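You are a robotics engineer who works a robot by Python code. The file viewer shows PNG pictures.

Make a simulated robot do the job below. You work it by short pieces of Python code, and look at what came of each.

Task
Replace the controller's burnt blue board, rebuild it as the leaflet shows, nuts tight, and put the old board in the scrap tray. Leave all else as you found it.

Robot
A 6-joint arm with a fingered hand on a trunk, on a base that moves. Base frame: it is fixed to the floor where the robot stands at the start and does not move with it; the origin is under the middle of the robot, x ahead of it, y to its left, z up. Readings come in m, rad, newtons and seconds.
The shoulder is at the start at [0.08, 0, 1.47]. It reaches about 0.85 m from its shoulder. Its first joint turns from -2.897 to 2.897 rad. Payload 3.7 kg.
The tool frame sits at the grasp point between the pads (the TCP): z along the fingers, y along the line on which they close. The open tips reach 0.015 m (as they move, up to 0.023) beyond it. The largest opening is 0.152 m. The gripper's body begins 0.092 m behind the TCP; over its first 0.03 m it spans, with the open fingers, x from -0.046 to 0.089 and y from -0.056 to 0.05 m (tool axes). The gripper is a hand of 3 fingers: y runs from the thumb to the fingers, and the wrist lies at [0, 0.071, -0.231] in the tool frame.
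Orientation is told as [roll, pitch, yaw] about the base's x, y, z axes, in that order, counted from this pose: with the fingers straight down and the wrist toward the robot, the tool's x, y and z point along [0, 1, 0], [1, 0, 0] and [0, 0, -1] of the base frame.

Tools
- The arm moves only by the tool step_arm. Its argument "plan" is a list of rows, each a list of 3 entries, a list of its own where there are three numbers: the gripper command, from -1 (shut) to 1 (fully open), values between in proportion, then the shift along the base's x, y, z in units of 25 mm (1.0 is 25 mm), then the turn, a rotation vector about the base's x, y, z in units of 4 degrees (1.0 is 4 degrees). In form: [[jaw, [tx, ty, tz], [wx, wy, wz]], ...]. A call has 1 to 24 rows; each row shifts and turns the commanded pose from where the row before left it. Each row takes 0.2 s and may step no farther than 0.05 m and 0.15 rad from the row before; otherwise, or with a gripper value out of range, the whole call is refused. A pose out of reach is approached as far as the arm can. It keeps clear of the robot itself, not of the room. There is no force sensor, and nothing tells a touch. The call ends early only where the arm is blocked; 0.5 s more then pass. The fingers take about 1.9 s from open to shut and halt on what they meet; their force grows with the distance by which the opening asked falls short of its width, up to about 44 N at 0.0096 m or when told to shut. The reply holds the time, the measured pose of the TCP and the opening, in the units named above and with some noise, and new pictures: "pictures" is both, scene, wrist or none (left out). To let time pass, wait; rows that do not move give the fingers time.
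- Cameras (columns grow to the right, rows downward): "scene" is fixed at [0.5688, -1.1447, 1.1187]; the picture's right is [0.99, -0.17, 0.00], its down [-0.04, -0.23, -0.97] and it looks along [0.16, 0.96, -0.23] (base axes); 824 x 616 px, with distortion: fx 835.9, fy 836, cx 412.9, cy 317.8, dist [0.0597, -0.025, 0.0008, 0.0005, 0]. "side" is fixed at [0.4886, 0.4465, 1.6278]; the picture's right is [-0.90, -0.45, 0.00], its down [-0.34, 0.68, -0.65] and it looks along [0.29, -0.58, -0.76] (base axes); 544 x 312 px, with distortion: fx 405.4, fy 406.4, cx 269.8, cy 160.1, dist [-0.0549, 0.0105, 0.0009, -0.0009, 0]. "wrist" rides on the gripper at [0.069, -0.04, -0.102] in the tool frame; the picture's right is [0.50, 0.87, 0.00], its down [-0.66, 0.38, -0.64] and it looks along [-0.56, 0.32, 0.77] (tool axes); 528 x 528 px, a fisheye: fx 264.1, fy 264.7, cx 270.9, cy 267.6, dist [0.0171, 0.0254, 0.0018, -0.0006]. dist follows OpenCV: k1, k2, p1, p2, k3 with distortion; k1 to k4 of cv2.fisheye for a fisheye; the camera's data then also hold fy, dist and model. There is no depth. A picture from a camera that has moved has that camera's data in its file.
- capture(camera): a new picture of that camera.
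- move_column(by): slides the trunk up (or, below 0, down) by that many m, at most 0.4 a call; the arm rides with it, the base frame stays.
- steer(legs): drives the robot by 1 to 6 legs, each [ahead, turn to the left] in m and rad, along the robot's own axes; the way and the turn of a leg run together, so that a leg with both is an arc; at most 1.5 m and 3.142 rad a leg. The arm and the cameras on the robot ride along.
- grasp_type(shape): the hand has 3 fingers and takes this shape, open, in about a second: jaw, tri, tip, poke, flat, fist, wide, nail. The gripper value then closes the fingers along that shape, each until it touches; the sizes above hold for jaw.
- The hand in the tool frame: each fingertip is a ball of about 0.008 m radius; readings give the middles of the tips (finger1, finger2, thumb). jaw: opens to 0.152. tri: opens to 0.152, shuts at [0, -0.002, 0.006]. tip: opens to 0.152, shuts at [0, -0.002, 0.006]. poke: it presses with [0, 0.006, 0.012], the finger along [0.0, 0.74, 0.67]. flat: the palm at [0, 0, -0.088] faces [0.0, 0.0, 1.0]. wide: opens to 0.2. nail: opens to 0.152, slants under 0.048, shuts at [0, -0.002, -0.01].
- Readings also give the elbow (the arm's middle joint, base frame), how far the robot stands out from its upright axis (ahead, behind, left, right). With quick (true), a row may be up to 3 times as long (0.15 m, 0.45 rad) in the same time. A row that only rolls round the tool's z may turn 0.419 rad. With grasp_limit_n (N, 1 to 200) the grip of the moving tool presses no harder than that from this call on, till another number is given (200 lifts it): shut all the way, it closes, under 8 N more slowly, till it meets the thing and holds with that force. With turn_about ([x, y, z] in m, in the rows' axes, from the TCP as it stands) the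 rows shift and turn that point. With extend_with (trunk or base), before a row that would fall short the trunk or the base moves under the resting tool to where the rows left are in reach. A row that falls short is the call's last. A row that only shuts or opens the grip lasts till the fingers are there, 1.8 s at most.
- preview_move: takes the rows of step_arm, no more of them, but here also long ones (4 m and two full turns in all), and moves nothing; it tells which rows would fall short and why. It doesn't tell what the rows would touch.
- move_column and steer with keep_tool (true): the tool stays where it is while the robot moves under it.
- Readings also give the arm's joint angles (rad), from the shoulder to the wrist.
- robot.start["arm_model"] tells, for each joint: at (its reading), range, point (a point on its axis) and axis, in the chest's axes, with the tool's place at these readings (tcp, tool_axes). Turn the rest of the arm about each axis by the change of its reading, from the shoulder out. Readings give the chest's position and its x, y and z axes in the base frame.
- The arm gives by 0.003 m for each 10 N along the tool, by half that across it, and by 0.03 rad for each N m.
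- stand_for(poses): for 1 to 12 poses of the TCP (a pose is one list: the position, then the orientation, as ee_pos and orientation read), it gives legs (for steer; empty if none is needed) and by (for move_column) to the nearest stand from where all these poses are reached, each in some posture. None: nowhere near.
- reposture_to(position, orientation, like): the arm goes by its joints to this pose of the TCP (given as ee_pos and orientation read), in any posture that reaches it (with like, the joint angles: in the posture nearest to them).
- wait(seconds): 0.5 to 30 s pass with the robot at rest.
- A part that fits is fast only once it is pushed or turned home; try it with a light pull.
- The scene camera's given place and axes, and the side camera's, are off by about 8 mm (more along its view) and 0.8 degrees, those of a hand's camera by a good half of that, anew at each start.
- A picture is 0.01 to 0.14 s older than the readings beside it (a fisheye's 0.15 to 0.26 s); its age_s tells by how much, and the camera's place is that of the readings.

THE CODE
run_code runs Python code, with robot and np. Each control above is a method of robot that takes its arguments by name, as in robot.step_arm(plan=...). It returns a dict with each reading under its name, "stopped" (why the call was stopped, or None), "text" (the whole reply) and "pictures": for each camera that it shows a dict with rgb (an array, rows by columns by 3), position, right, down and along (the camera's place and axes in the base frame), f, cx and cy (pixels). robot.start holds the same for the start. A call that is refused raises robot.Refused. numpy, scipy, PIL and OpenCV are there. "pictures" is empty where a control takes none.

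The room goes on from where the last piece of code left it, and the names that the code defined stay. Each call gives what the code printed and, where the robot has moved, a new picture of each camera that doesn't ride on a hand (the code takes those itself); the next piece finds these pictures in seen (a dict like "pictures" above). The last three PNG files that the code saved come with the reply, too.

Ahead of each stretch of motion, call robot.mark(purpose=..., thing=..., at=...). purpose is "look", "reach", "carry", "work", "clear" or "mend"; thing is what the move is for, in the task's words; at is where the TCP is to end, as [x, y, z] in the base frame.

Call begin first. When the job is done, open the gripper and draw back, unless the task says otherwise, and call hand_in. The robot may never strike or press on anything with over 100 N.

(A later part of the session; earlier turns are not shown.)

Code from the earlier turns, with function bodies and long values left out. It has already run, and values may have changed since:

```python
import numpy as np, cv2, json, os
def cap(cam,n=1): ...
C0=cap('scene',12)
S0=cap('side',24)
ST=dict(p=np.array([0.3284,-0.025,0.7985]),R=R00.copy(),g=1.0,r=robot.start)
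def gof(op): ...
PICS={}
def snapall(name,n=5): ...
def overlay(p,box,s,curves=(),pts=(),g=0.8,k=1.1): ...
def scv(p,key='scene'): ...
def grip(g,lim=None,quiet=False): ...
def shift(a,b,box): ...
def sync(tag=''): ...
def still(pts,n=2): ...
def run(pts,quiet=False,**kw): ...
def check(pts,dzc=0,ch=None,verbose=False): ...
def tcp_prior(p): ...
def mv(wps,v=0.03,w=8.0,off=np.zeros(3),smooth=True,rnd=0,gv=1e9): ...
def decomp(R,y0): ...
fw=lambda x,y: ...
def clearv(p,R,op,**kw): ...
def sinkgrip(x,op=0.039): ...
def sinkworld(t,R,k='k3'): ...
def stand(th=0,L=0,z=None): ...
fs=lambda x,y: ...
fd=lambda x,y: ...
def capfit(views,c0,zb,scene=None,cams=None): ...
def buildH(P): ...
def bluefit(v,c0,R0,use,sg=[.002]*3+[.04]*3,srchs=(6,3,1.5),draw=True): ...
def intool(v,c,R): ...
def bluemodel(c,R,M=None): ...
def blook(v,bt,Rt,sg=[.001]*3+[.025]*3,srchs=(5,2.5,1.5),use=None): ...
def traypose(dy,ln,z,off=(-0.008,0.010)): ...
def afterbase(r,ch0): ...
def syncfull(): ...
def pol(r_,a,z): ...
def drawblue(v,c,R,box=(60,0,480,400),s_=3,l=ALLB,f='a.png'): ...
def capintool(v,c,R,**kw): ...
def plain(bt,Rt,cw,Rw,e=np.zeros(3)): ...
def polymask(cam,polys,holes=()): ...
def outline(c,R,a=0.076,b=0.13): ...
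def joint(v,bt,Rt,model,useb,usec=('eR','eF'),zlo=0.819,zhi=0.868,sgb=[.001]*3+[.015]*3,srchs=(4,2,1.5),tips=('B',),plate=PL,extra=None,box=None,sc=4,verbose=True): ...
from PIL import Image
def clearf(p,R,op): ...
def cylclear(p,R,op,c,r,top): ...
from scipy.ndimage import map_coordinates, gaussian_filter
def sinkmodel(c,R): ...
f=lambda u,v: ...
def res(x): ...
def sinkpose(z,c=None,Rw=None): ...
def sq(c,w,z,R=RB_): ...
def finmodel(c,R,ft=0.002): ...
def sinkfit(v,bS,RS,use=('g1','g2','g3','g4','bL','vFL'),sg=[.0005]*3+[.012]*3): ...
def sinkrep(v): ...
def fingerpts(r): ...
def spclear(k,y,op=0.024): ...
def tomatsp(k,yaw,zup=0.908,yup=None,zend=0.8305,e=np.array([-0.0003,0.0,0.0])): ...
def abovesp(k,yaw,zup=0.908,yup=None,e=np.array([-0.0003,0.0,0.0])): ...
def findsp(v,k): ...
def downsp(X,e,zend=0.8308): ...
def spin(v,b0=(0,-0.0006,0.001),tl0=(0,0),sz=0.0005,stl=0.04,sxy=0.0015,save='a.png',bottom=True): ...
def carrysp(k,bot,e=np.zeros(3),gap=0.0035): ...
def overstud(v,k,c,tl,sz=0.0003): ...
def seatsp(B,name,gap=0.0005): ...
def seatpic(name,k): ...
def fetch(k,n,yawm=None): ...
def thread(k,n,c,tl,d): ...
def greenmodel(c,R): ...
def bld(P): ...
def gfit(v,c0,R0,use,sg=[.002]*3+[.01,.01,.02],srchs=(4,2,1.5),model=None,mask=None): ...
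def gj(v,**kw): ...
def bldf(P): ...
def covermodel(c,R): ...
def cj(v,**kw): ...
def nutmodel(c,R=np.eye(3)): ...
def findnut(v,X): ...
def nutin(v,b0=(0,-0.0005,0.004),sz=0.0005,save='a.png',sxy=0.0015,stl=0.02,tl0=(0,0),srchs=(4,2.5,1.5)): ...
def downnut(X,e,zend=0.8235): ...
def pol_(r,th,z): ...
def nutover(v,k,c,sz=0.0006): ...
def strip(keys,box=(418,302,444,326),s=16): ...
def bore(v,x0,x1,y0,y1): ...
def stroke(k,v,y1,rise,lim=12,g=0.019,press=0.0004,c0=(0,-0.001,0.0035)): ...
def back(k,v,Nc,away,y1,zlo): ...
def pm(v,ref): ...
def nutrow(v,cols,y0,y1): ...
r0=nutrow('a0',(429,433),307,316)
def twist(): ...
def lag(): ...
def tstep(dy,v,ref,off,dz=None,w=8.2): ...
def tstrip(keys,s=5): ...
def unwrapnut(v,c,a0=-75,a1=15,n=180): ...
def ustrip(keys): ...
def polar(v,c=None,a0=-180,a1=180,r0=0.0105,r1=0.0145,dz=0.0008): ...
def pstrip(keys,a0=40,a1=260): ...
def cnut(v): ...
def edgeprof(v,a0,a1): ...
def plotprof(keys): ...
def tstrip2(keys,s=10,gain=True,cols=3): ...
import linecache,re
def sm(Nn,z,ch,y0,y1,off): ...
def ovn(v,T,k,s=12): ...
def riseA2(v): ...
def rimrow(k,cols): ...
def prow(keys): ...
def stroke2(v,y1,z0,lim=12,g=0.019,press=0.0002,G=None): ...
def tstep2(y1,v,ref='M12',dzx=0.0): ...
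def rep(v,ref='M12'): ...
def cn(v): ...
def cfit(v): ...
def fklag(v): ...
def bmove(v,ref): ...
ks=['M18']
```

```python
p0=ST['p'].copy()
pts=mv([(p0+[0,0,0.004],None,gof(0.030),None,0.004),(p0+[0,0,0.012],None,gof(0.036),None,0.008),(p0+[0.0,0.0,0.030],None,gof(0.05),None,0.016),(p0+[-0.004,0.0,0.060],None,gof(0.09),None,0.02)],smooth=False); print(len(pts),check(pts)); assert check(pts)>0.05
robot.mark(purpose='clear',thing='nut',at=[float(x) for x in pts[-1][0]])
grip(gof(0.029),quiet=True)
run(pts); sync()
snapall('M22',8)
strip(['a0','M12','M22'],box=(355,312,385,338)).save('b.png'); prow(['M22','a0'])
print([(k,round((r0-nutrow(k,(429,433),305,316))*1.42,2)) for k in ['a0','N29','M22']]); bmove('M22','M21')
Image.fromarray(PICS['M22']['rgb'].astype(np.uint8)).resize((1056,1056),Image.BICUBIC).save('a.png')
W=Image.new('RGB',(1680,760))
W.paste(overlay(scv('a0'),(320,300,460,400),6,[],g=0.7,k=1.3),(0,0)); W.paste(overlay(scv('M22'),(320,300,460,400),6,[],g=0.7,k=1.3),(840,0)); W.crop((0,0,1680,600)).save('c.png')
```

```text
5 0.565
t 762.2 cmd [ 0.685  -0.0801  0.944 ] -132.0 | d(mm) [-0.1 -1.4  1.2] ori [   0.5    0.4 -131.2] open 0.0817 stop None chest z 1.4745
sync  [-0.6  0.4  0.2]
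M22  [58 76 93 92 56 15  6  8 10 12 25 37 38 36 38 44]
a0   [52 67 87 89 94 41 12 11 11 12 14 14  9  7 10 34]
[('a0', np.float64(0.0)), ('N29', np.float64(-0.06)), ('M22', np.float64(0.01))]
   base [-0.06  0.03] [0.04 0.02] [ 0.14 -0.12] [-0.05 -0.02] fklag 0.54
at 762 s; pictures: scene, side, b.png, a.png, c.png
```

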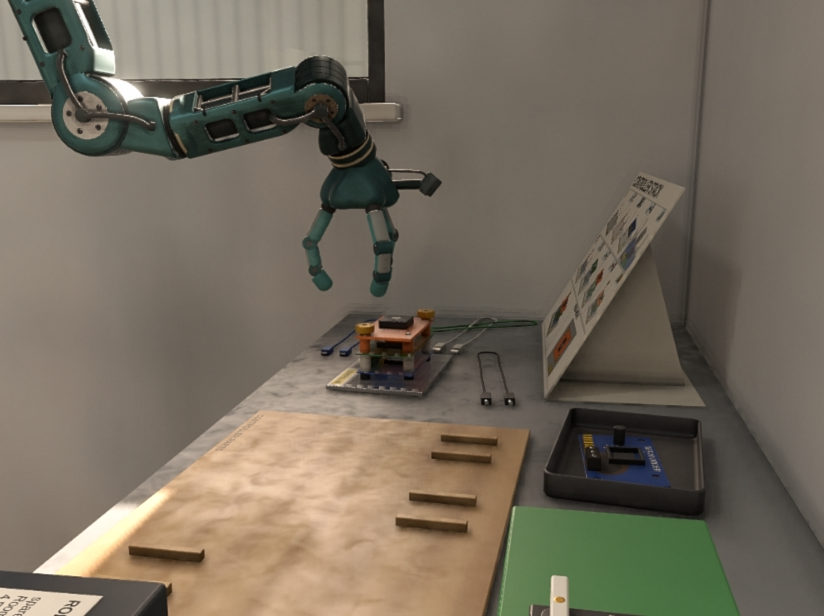

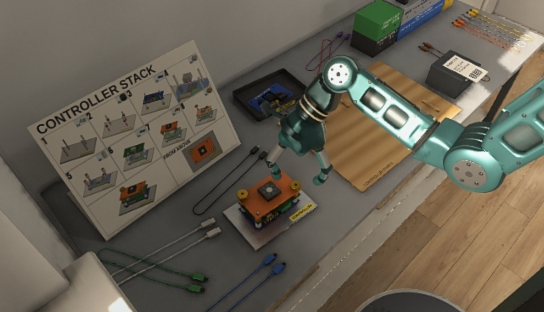

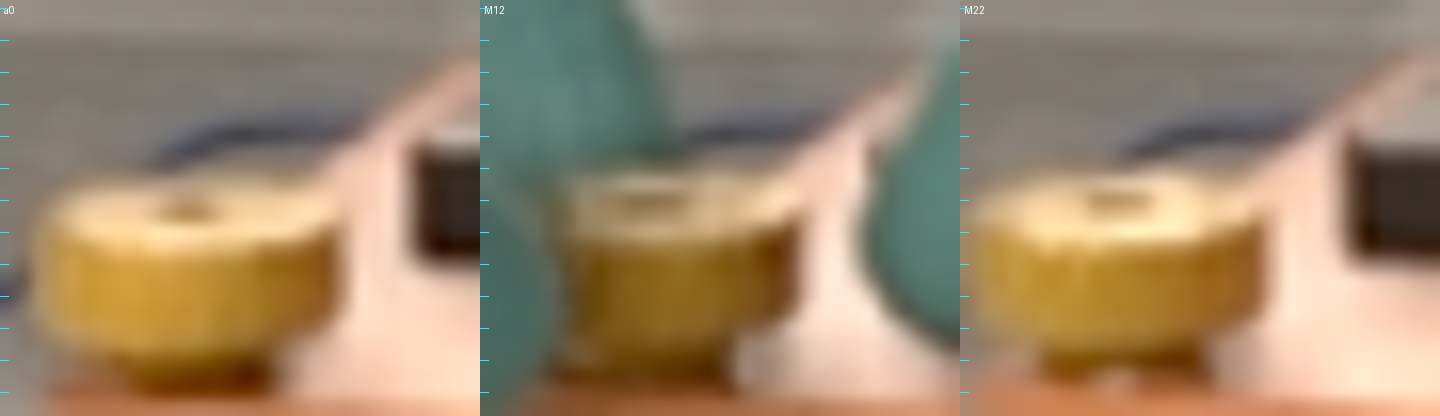

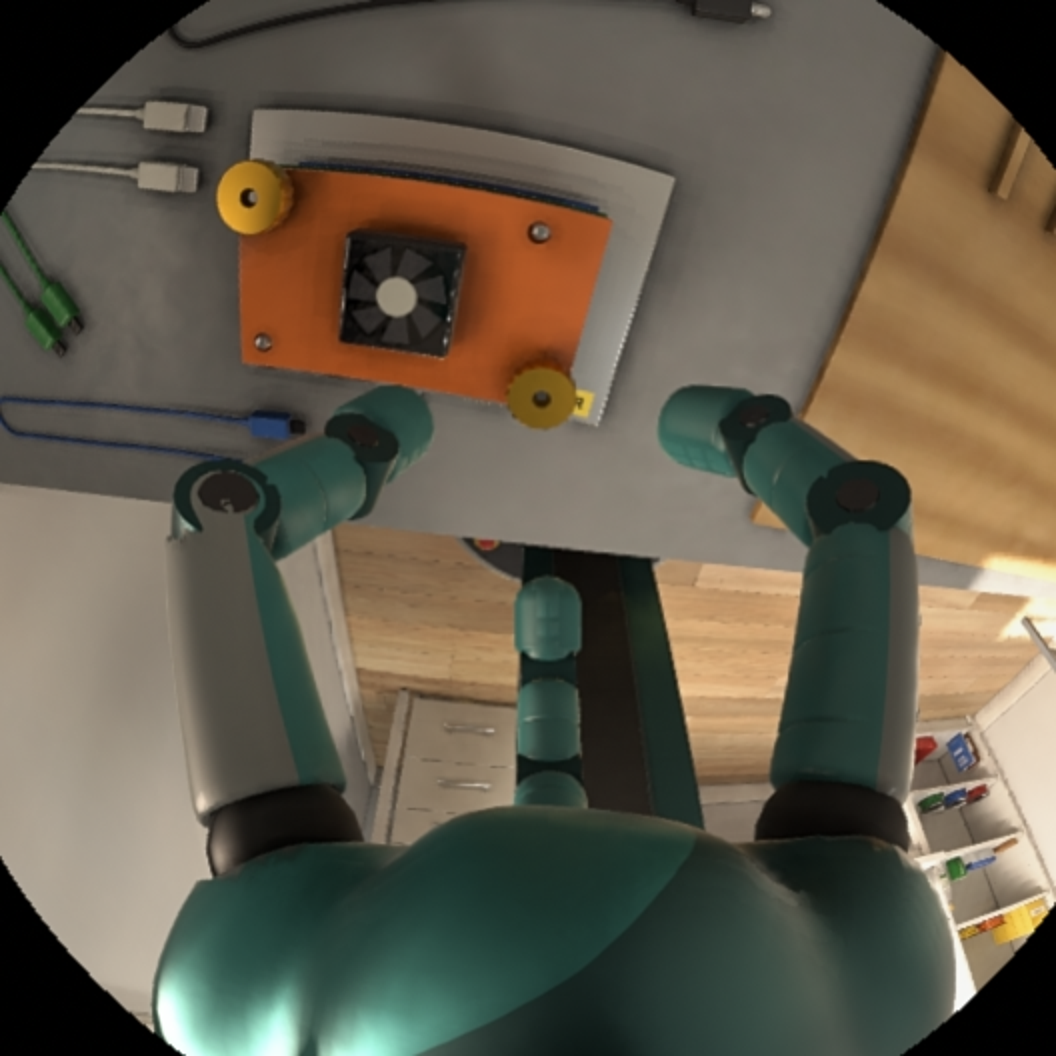

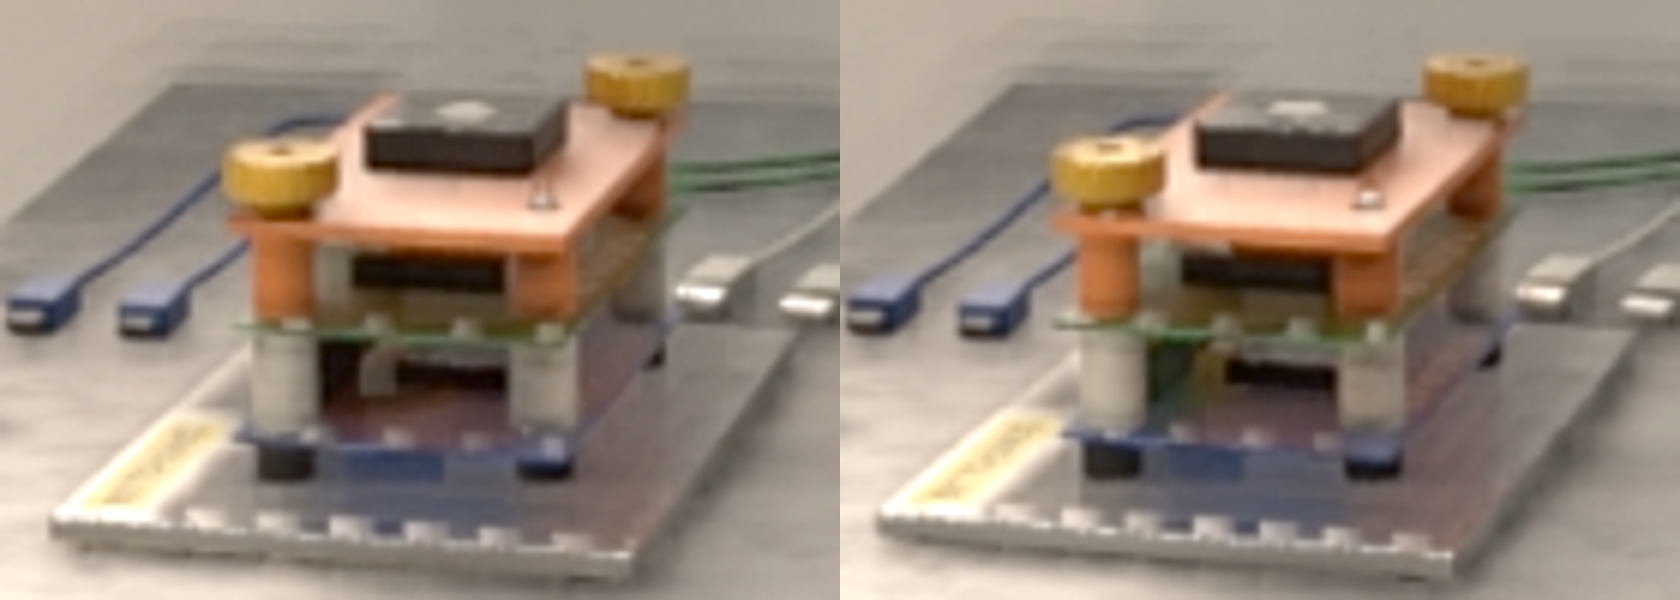

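```python
PICS['M23']=dict(PICS['M22']); PICS['M23']['scene']=cap('scene',24)
a=PICS['a0']['scene']
for k in ['M12','M22','M23']:
    b=PICS[k]['scene']
    print(k,'nutA',shift(a,b,(361,323,377,333)),'leg+green',shift(a,b,(359,338,376,358)),'spacer',shift(a,b,(359,352,376,381)),'cover front edge',shift(a,b,(378,335,402,342)),'nutB',shift(a,b,(416,307,437,318)),'fan',shift(a,b,(379,314,416,331)))
W=Image.new('RGB',(1500,1400))
for i,(k,dx) in enumerate([('a0',0),('M23',-2)]):
    W.paste(overlay(scv(k),(354+dx,318,384+dx,346),25,[],g=0.6,k=1.2),(750*i,0))
    W.paste(overlay(scv(k),(411,302,441,330),25,[],g=0.6,k=1.2),(750*i,700))
W.save('a.png')
for k,cols in [('a0',(365,370)),('M23',(363,368)),('M12',(363,368))]:
    g=PICS[k]['scene']['rgb'].astype(float)[322:342,cols[0]:cols[1]].mean(1); print(k); print(np.round(g.T).astype(int))
```

```text
Traceback (most recent call last):
  File "code255", line 5, in <module>
    print(k,'nutA',shift(a,b,(361,323,377,333)),'leg+green',shift(a,b,(359,338,376,358)),'spacer',shift(a,b,(359,352,376,381)),'cover front edge',shift(a,b,(378,335,402,342)),'nutB',shift(a,b,(416,307,437,318)),'fan',shift(a,b,(379,314,416,331)))
                   ~~~~~^^^^^^^^^^^^^^^^^^^^^^^
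  File "code23", line 13, in shift
    W=np.eye(2,3,dtype=np.float32); c,W=cv2.findTransformECC(A,B,W,cv2.MOTION_TRANSLATION,(3,50,1e-5),None,1); return np.round(W[:,2],2)
                                        ~~~~~~~~~~~~~~~~~~~~^^^^^^^^^^^^^^^^^^^^^^^^^^^^^^^^^^^^^^^^^^^^^^^^^
cv2.error: OpenCV(4.12.0) /io/opencv/modules/video/src/ecc.cpp:589: error: (-7:Iterations do not converge) The algorithm stopped before its convergence. The correlation is going to be minimized. Images may be uncorrelated or non-overlapped in function 'findTransformECC'
at 762 s; pictures: none, as the robot has not moved
```

```python
def shift2(a,b,box,x0=(0,0)):
    from scipy.optimize import minimize
    A=a['rgb'].astype(float); B=b['rgb'].astype(float); yy,xx=np.mgrid[box[1]:box[3],box[0]:box[2]]; Ap=A[yy,xx]; Ap=(Ap-Ap.mean((0,1))); Ap/=np.linalg.norm(Ap)
    Bc=B[box[1]-10:box[3]+10,box[0]-10:box[2]+10]
    def f(d):
        P=np.stack([map_coordinates(Bc[...,c],[yy-box[1]+10+d[1],xx-box[0]+10+d[0]],order=3) for c in range(3)],-1); P=P-P.mean((0,1)); return -(P*Ap).sum()/np.linalg.norm(P)
    r=minimize(f,x0,method='Nelder-Mead',options=dict(initial_simplex=[x0,np.add(x0,[.5,0]),np.add(x0,[0,.5])],xatol=0.005)); return np.round(r.x,2).tolist(),round(-r.fun,2)
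a=PICS['a0']['scene']; b=PICS['M23']['scene']
for nm,bx,x0 in [('nutA',(356,323,377,333),(-2,-.4)),('nutA low',(357,329,377,336),(-2,-.4)),('cover corner',(356,335,372,342),(-2,-.4)),('leg+green',(357,345,374,358),(-2,-.4)),('spacer foot',(357,366,374,381),(-2,-.4)),('nutB',(416,307,437,318),(0,0)),('cover far corner',(424,317,436,330),(0,0))]: print(nm,shift2(a,b,bx,x0))
W=Image.new('RGB',(1500,1400))
for i,(k,dx) in enumerate([('a0',0),('M23',-2)]):
    W.paste(overlay(scv(k),(354+dx,318,384+dx,346),25,[],g=0.6,k=1.2),(750*i,0))
    W.paste(overlay(scv(k),(411,302,441,330),25,[],g=0.6,k=1.2),(750*i,700))
W.save('a.png')
for k,cols in [('a0',(365,370)),('M23',(363,368))]:
    g=PICS[k]['scene']['rgb'].astype(float)[322:342,cols[0]:cols[1]].mean(1); print(k); print(np.round(g.T).astype(int))
```

```text
nutA ([-2.19, -0.43], np.float64(0.95))
nutA low ([-2.16, -0.69], np.float64(0.94))
cover corner ([-2.56, -0.84], np.float64(0.87))
leg+green ([-1.86, -0.12], np.float64(0.89))
spacer foot ([-2.19, -0.44], np.float64(0.96))
nutB ([-0.19, -0.16], np.float64(0.98))
cover far corner ([-1.08, -0.29], np.float64(0.98))
a0
[[ 66 108 128 129 178 156 123 117 115 112 108  96  66  51  58 109 114 104  95  93]
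 [ 56  89 100  96 142 118  84  78  77  74  72  63  36  20  20  60  59  49  43  43]
 [ 48  68  68  55  94  65  27  19  17  16  18  17   2   0   0  33  30  20  15  16]]
M23
[[ 83 144 130 161 194 135 103 102 101 101  98  81  60  84 110 130 129 104  92  89]
 [ 68 119  98 126 156  97  67  66  66  65  65  50  29  47  60  69  65  46  40  40]
 [ 56  92  61  82 107  45  13  12  13  14  18  12   2  22  33  37  32  16  13  13]]
at 762 s; pictures: a.png
```

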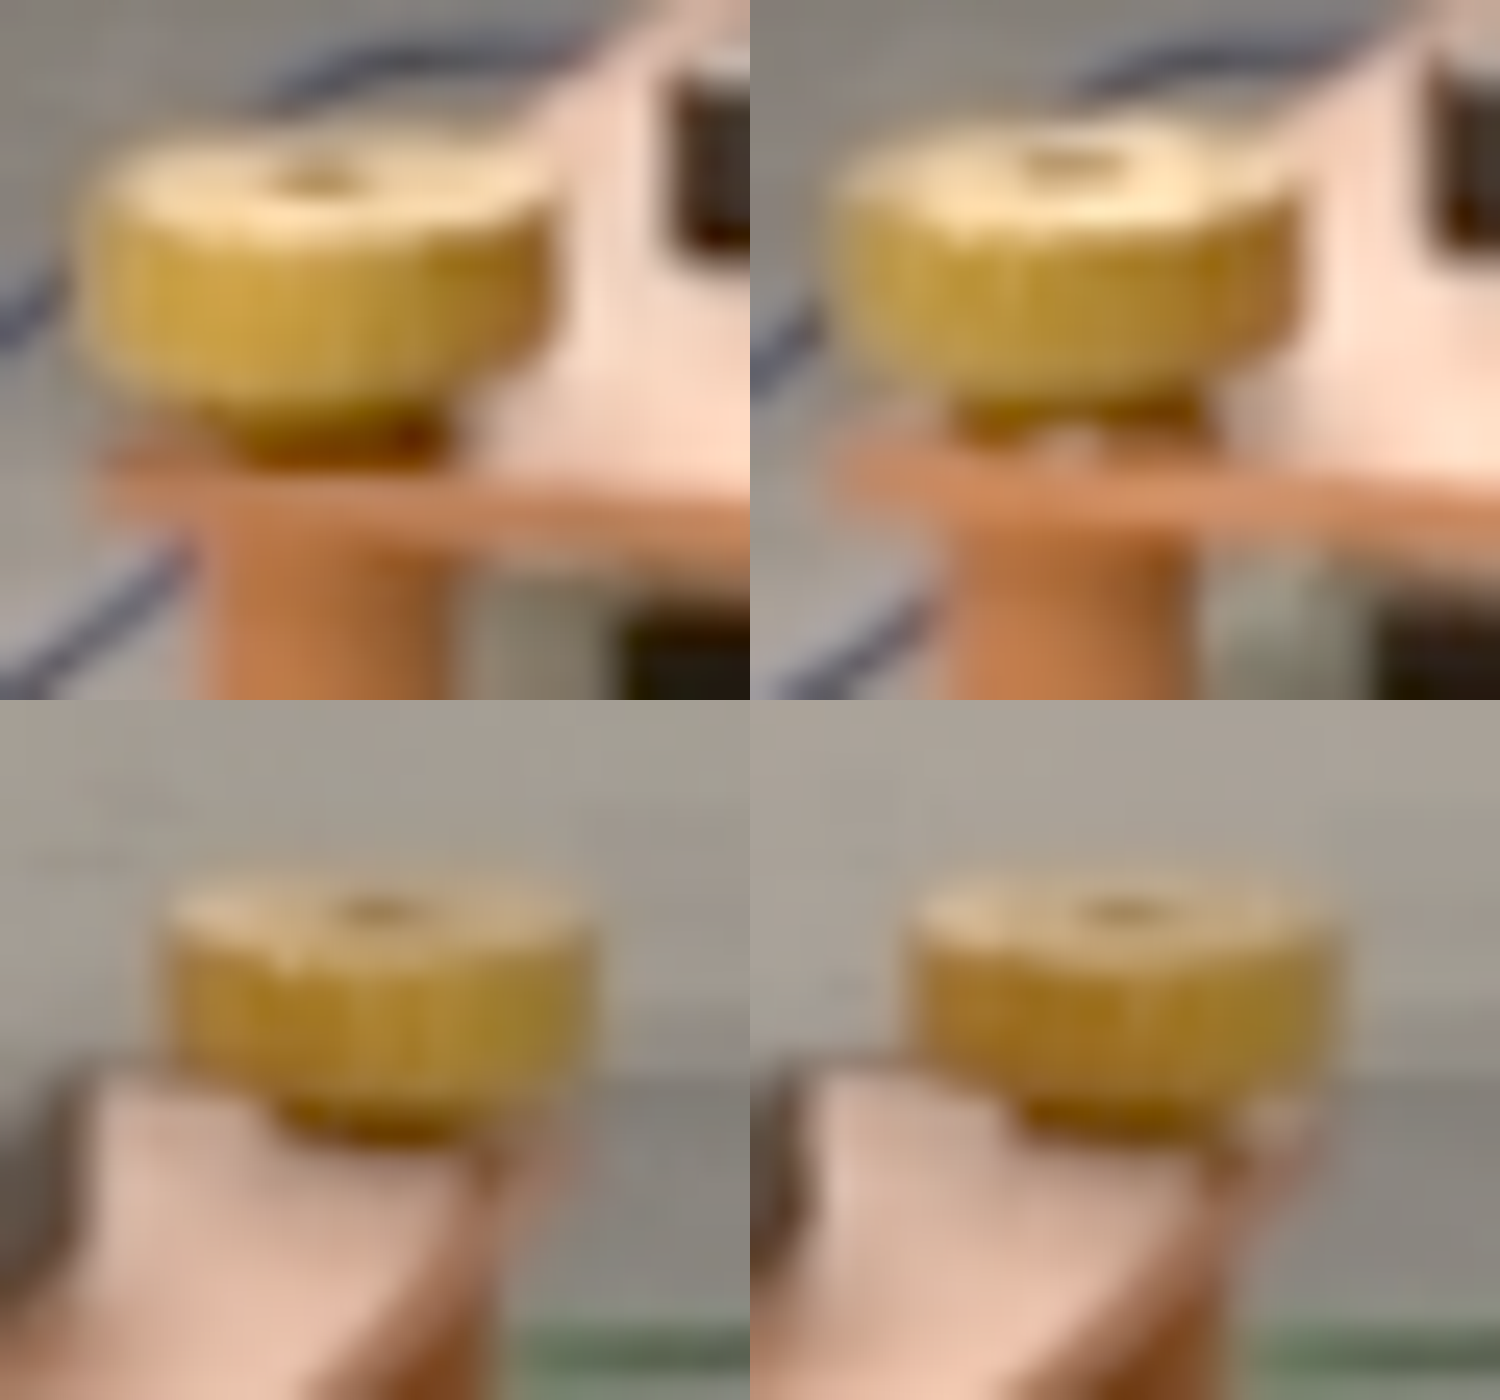

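```python
sd=cap('side',24)
im=Image.fromarray(sd['rgb'].astype(np.uint8)).crop((20,30,330,260)).resize((310*5,230*5),Image.LANCZOS); im.save('a.png')
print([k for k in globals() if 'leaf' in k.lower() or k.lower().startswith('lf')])
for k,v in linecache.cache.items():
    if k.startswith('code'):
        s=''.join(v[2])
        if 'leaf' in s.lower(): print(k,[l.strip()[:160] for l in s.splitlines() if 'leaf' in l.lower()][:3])
```

```text
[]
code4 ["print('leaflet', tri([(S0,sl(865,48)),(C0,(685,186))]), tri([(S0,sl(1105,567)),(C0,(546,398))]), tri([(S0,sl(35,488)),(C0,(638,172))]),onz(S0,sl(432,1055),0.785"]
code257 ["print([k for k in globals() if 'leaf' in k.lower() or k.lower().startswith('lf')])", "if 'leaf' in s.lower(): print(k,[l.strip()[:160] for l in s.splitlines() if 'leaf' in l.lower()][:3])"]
at 762 s; pictures: a.png
```

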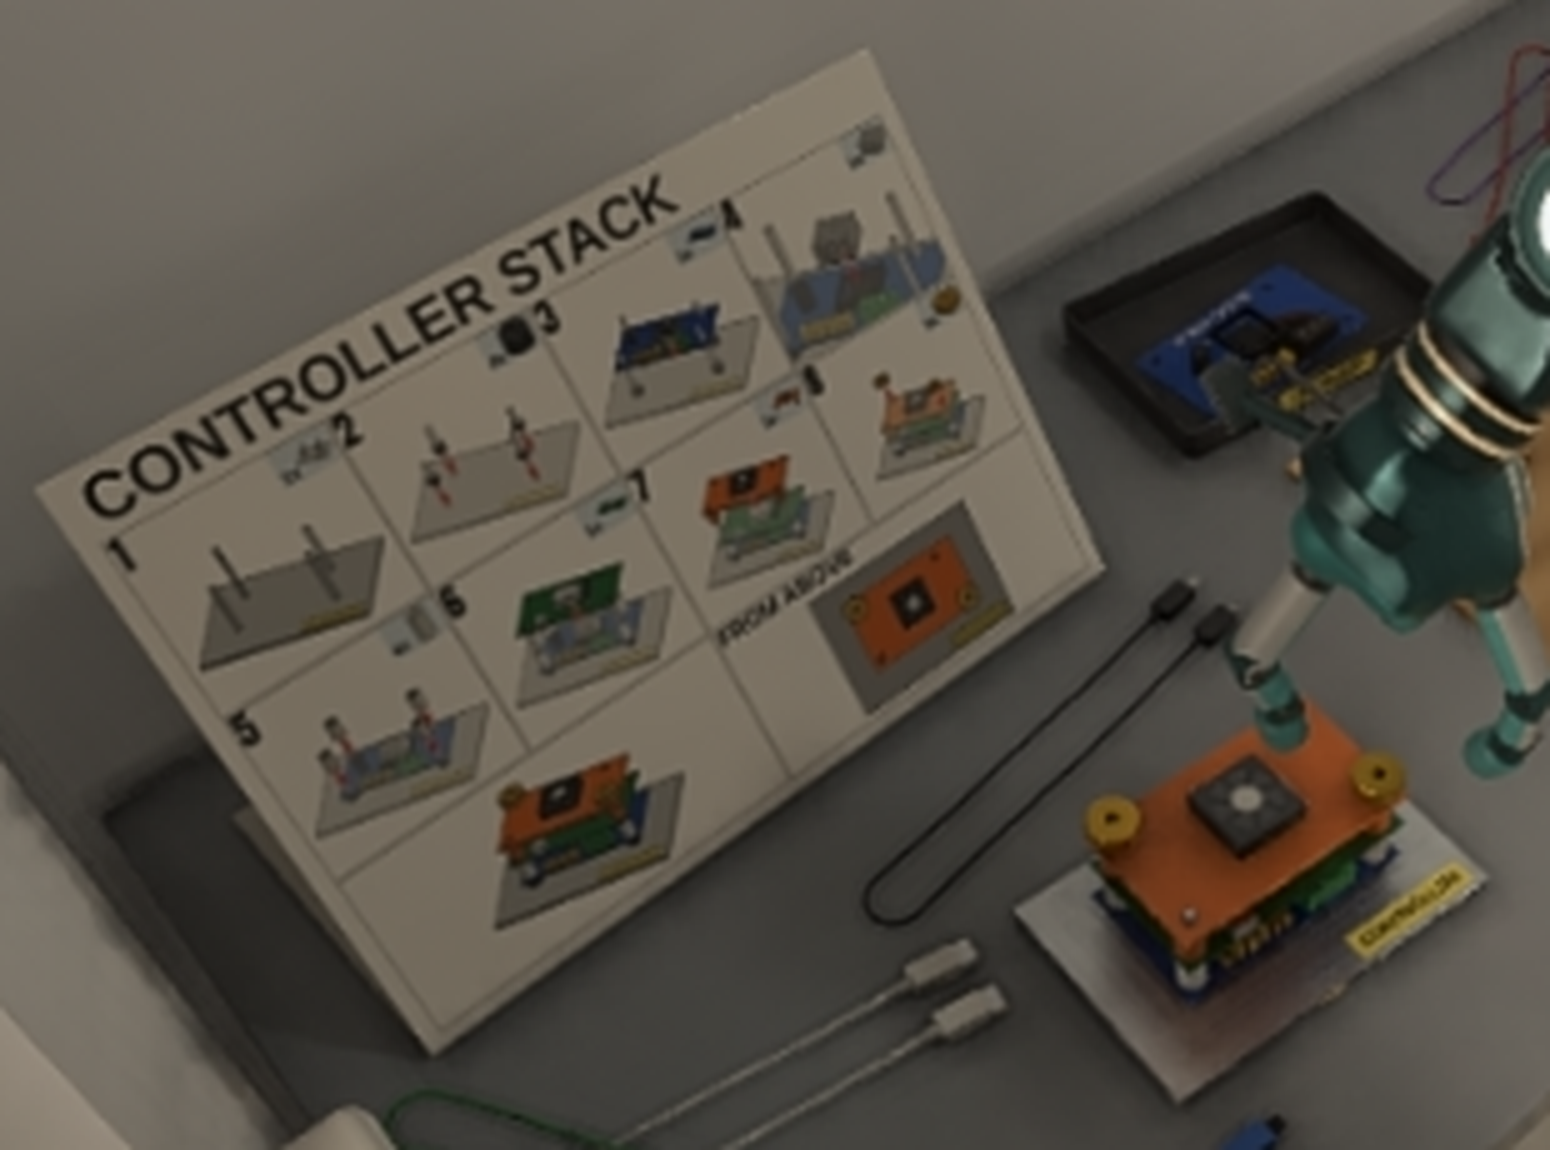

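```python
end=np.array([0.58,-0.075,1.03])
pts=mv([(end,-125,1.0,None,0.03)]); print(len(pts),check(pts)); assert check(pts)>0.05
robot.mark(purpose='clear',thing='controller',at=[float(x) for x in end])
run(still(pts,2)); snapall('END',8)
W=Image.new('RGB',(1648,616+468))
W.paste(Image.fromarray(C0['rgb'].astype(np.uint8)),(0,0)); W.paste(Image.fromarray(PICS['END']['scene']['rgb'].astype(np.uint8)),(824,0))
W.paste(Image.fromarray(S0['rgb'].astype(np.uint8)).resize((816,468),Image.BICUBIC),(0,616)); W.paste(Image.fromarray(PICS['END']['side']['rgb'].astype(np.uint8)).resize((816,468),Image.BICUBIC),(824,616)); W.save('a.png')
overlay(scv('END'),(520,390,730,530),6,[],g=0.7,k=1.3).save('b.png')
```

```text
6 0.134
t 764.2 cmd [ 0.58  -0.075  1.03 ] -125.0 | d(mm) [-1.3 -1.6  0.5] ori [   0.6    0.7 -124.6] open 0.1513 stop None chest z 1.4745
at 764 s; pictures: scene, side, a.png, b.png
```

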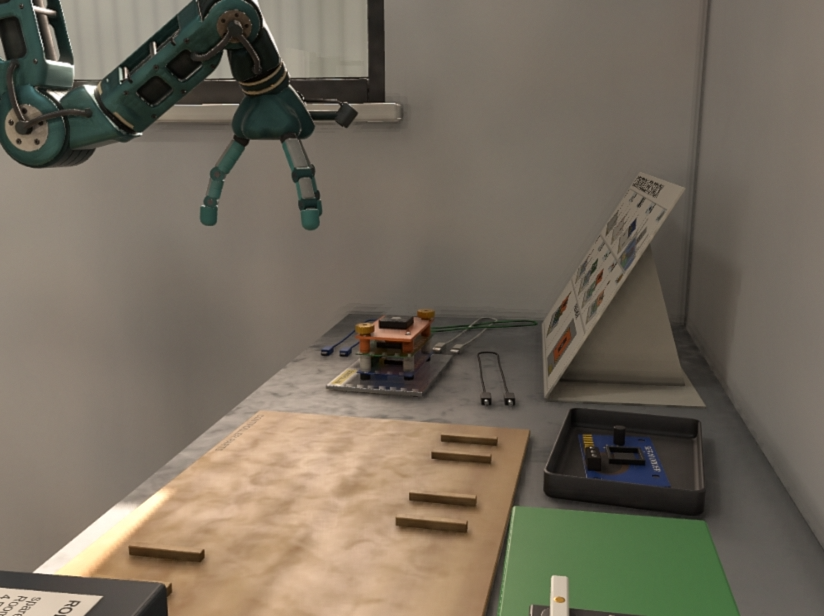

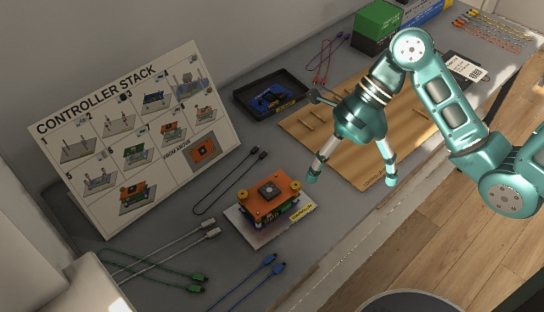

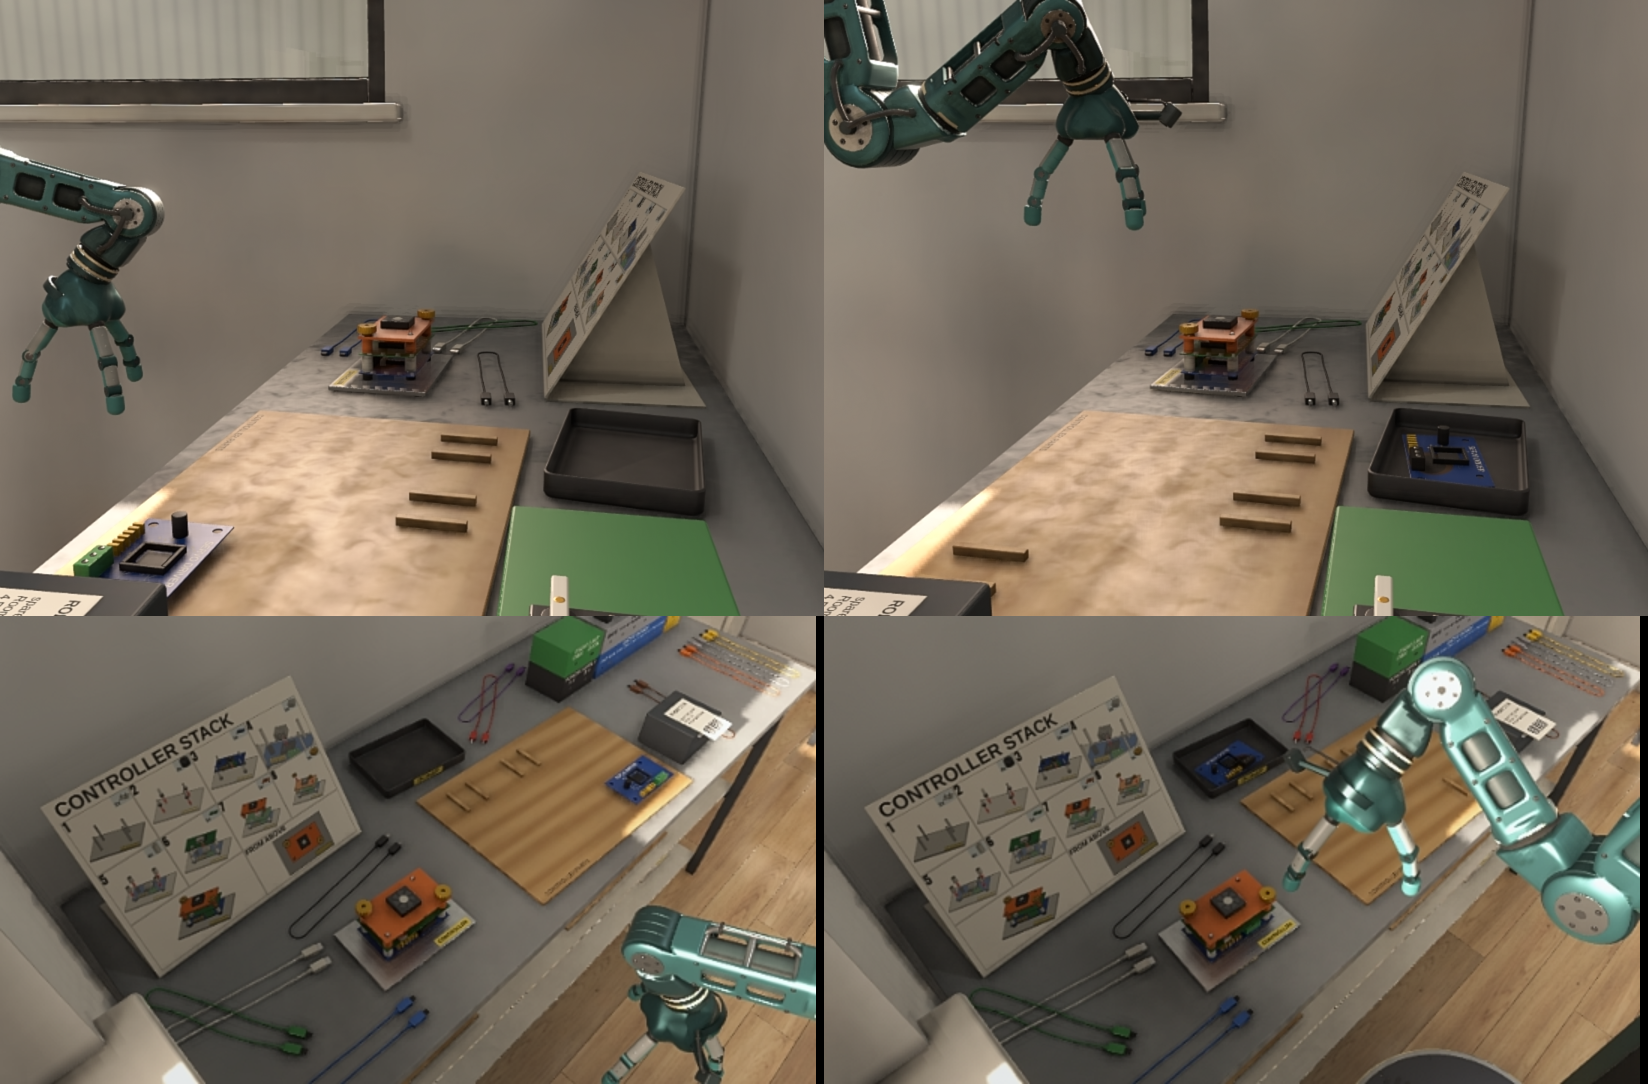

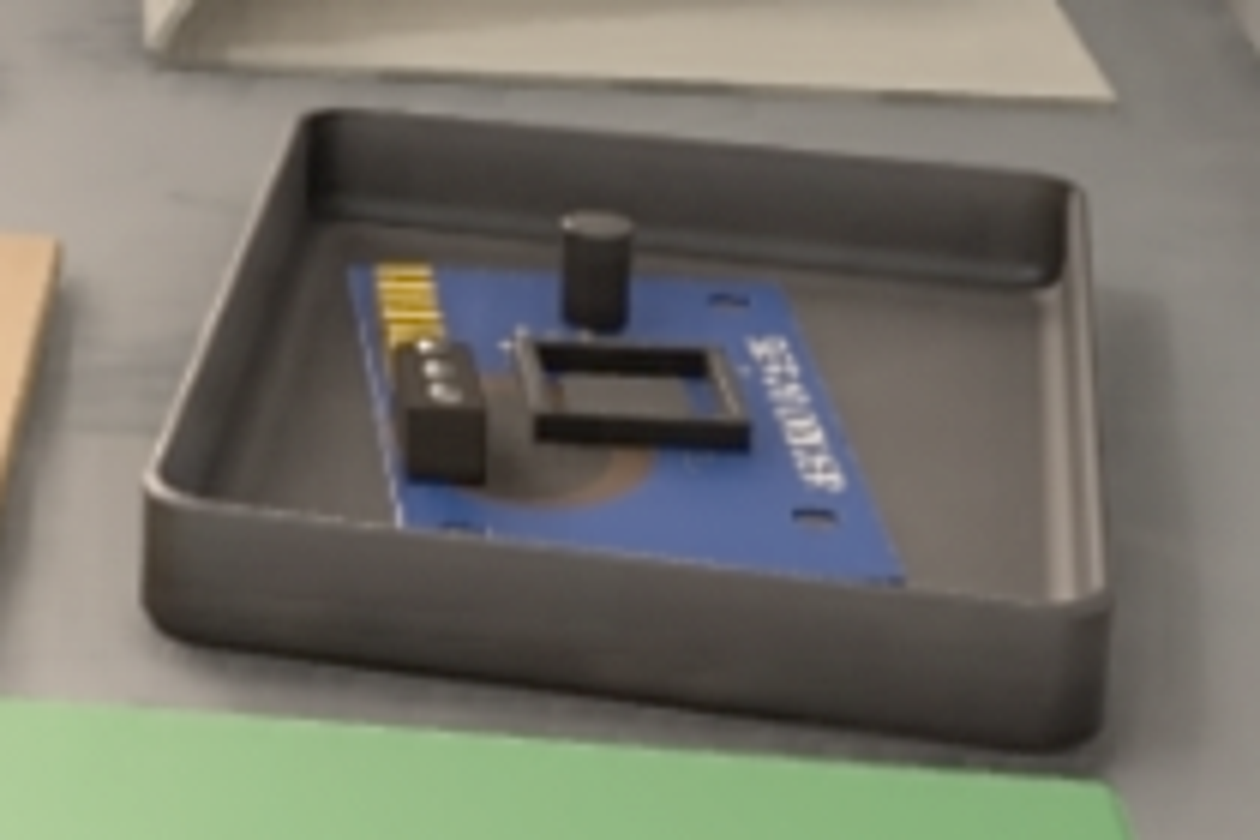

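Request:
hand_in()

```text
Handed in.
```

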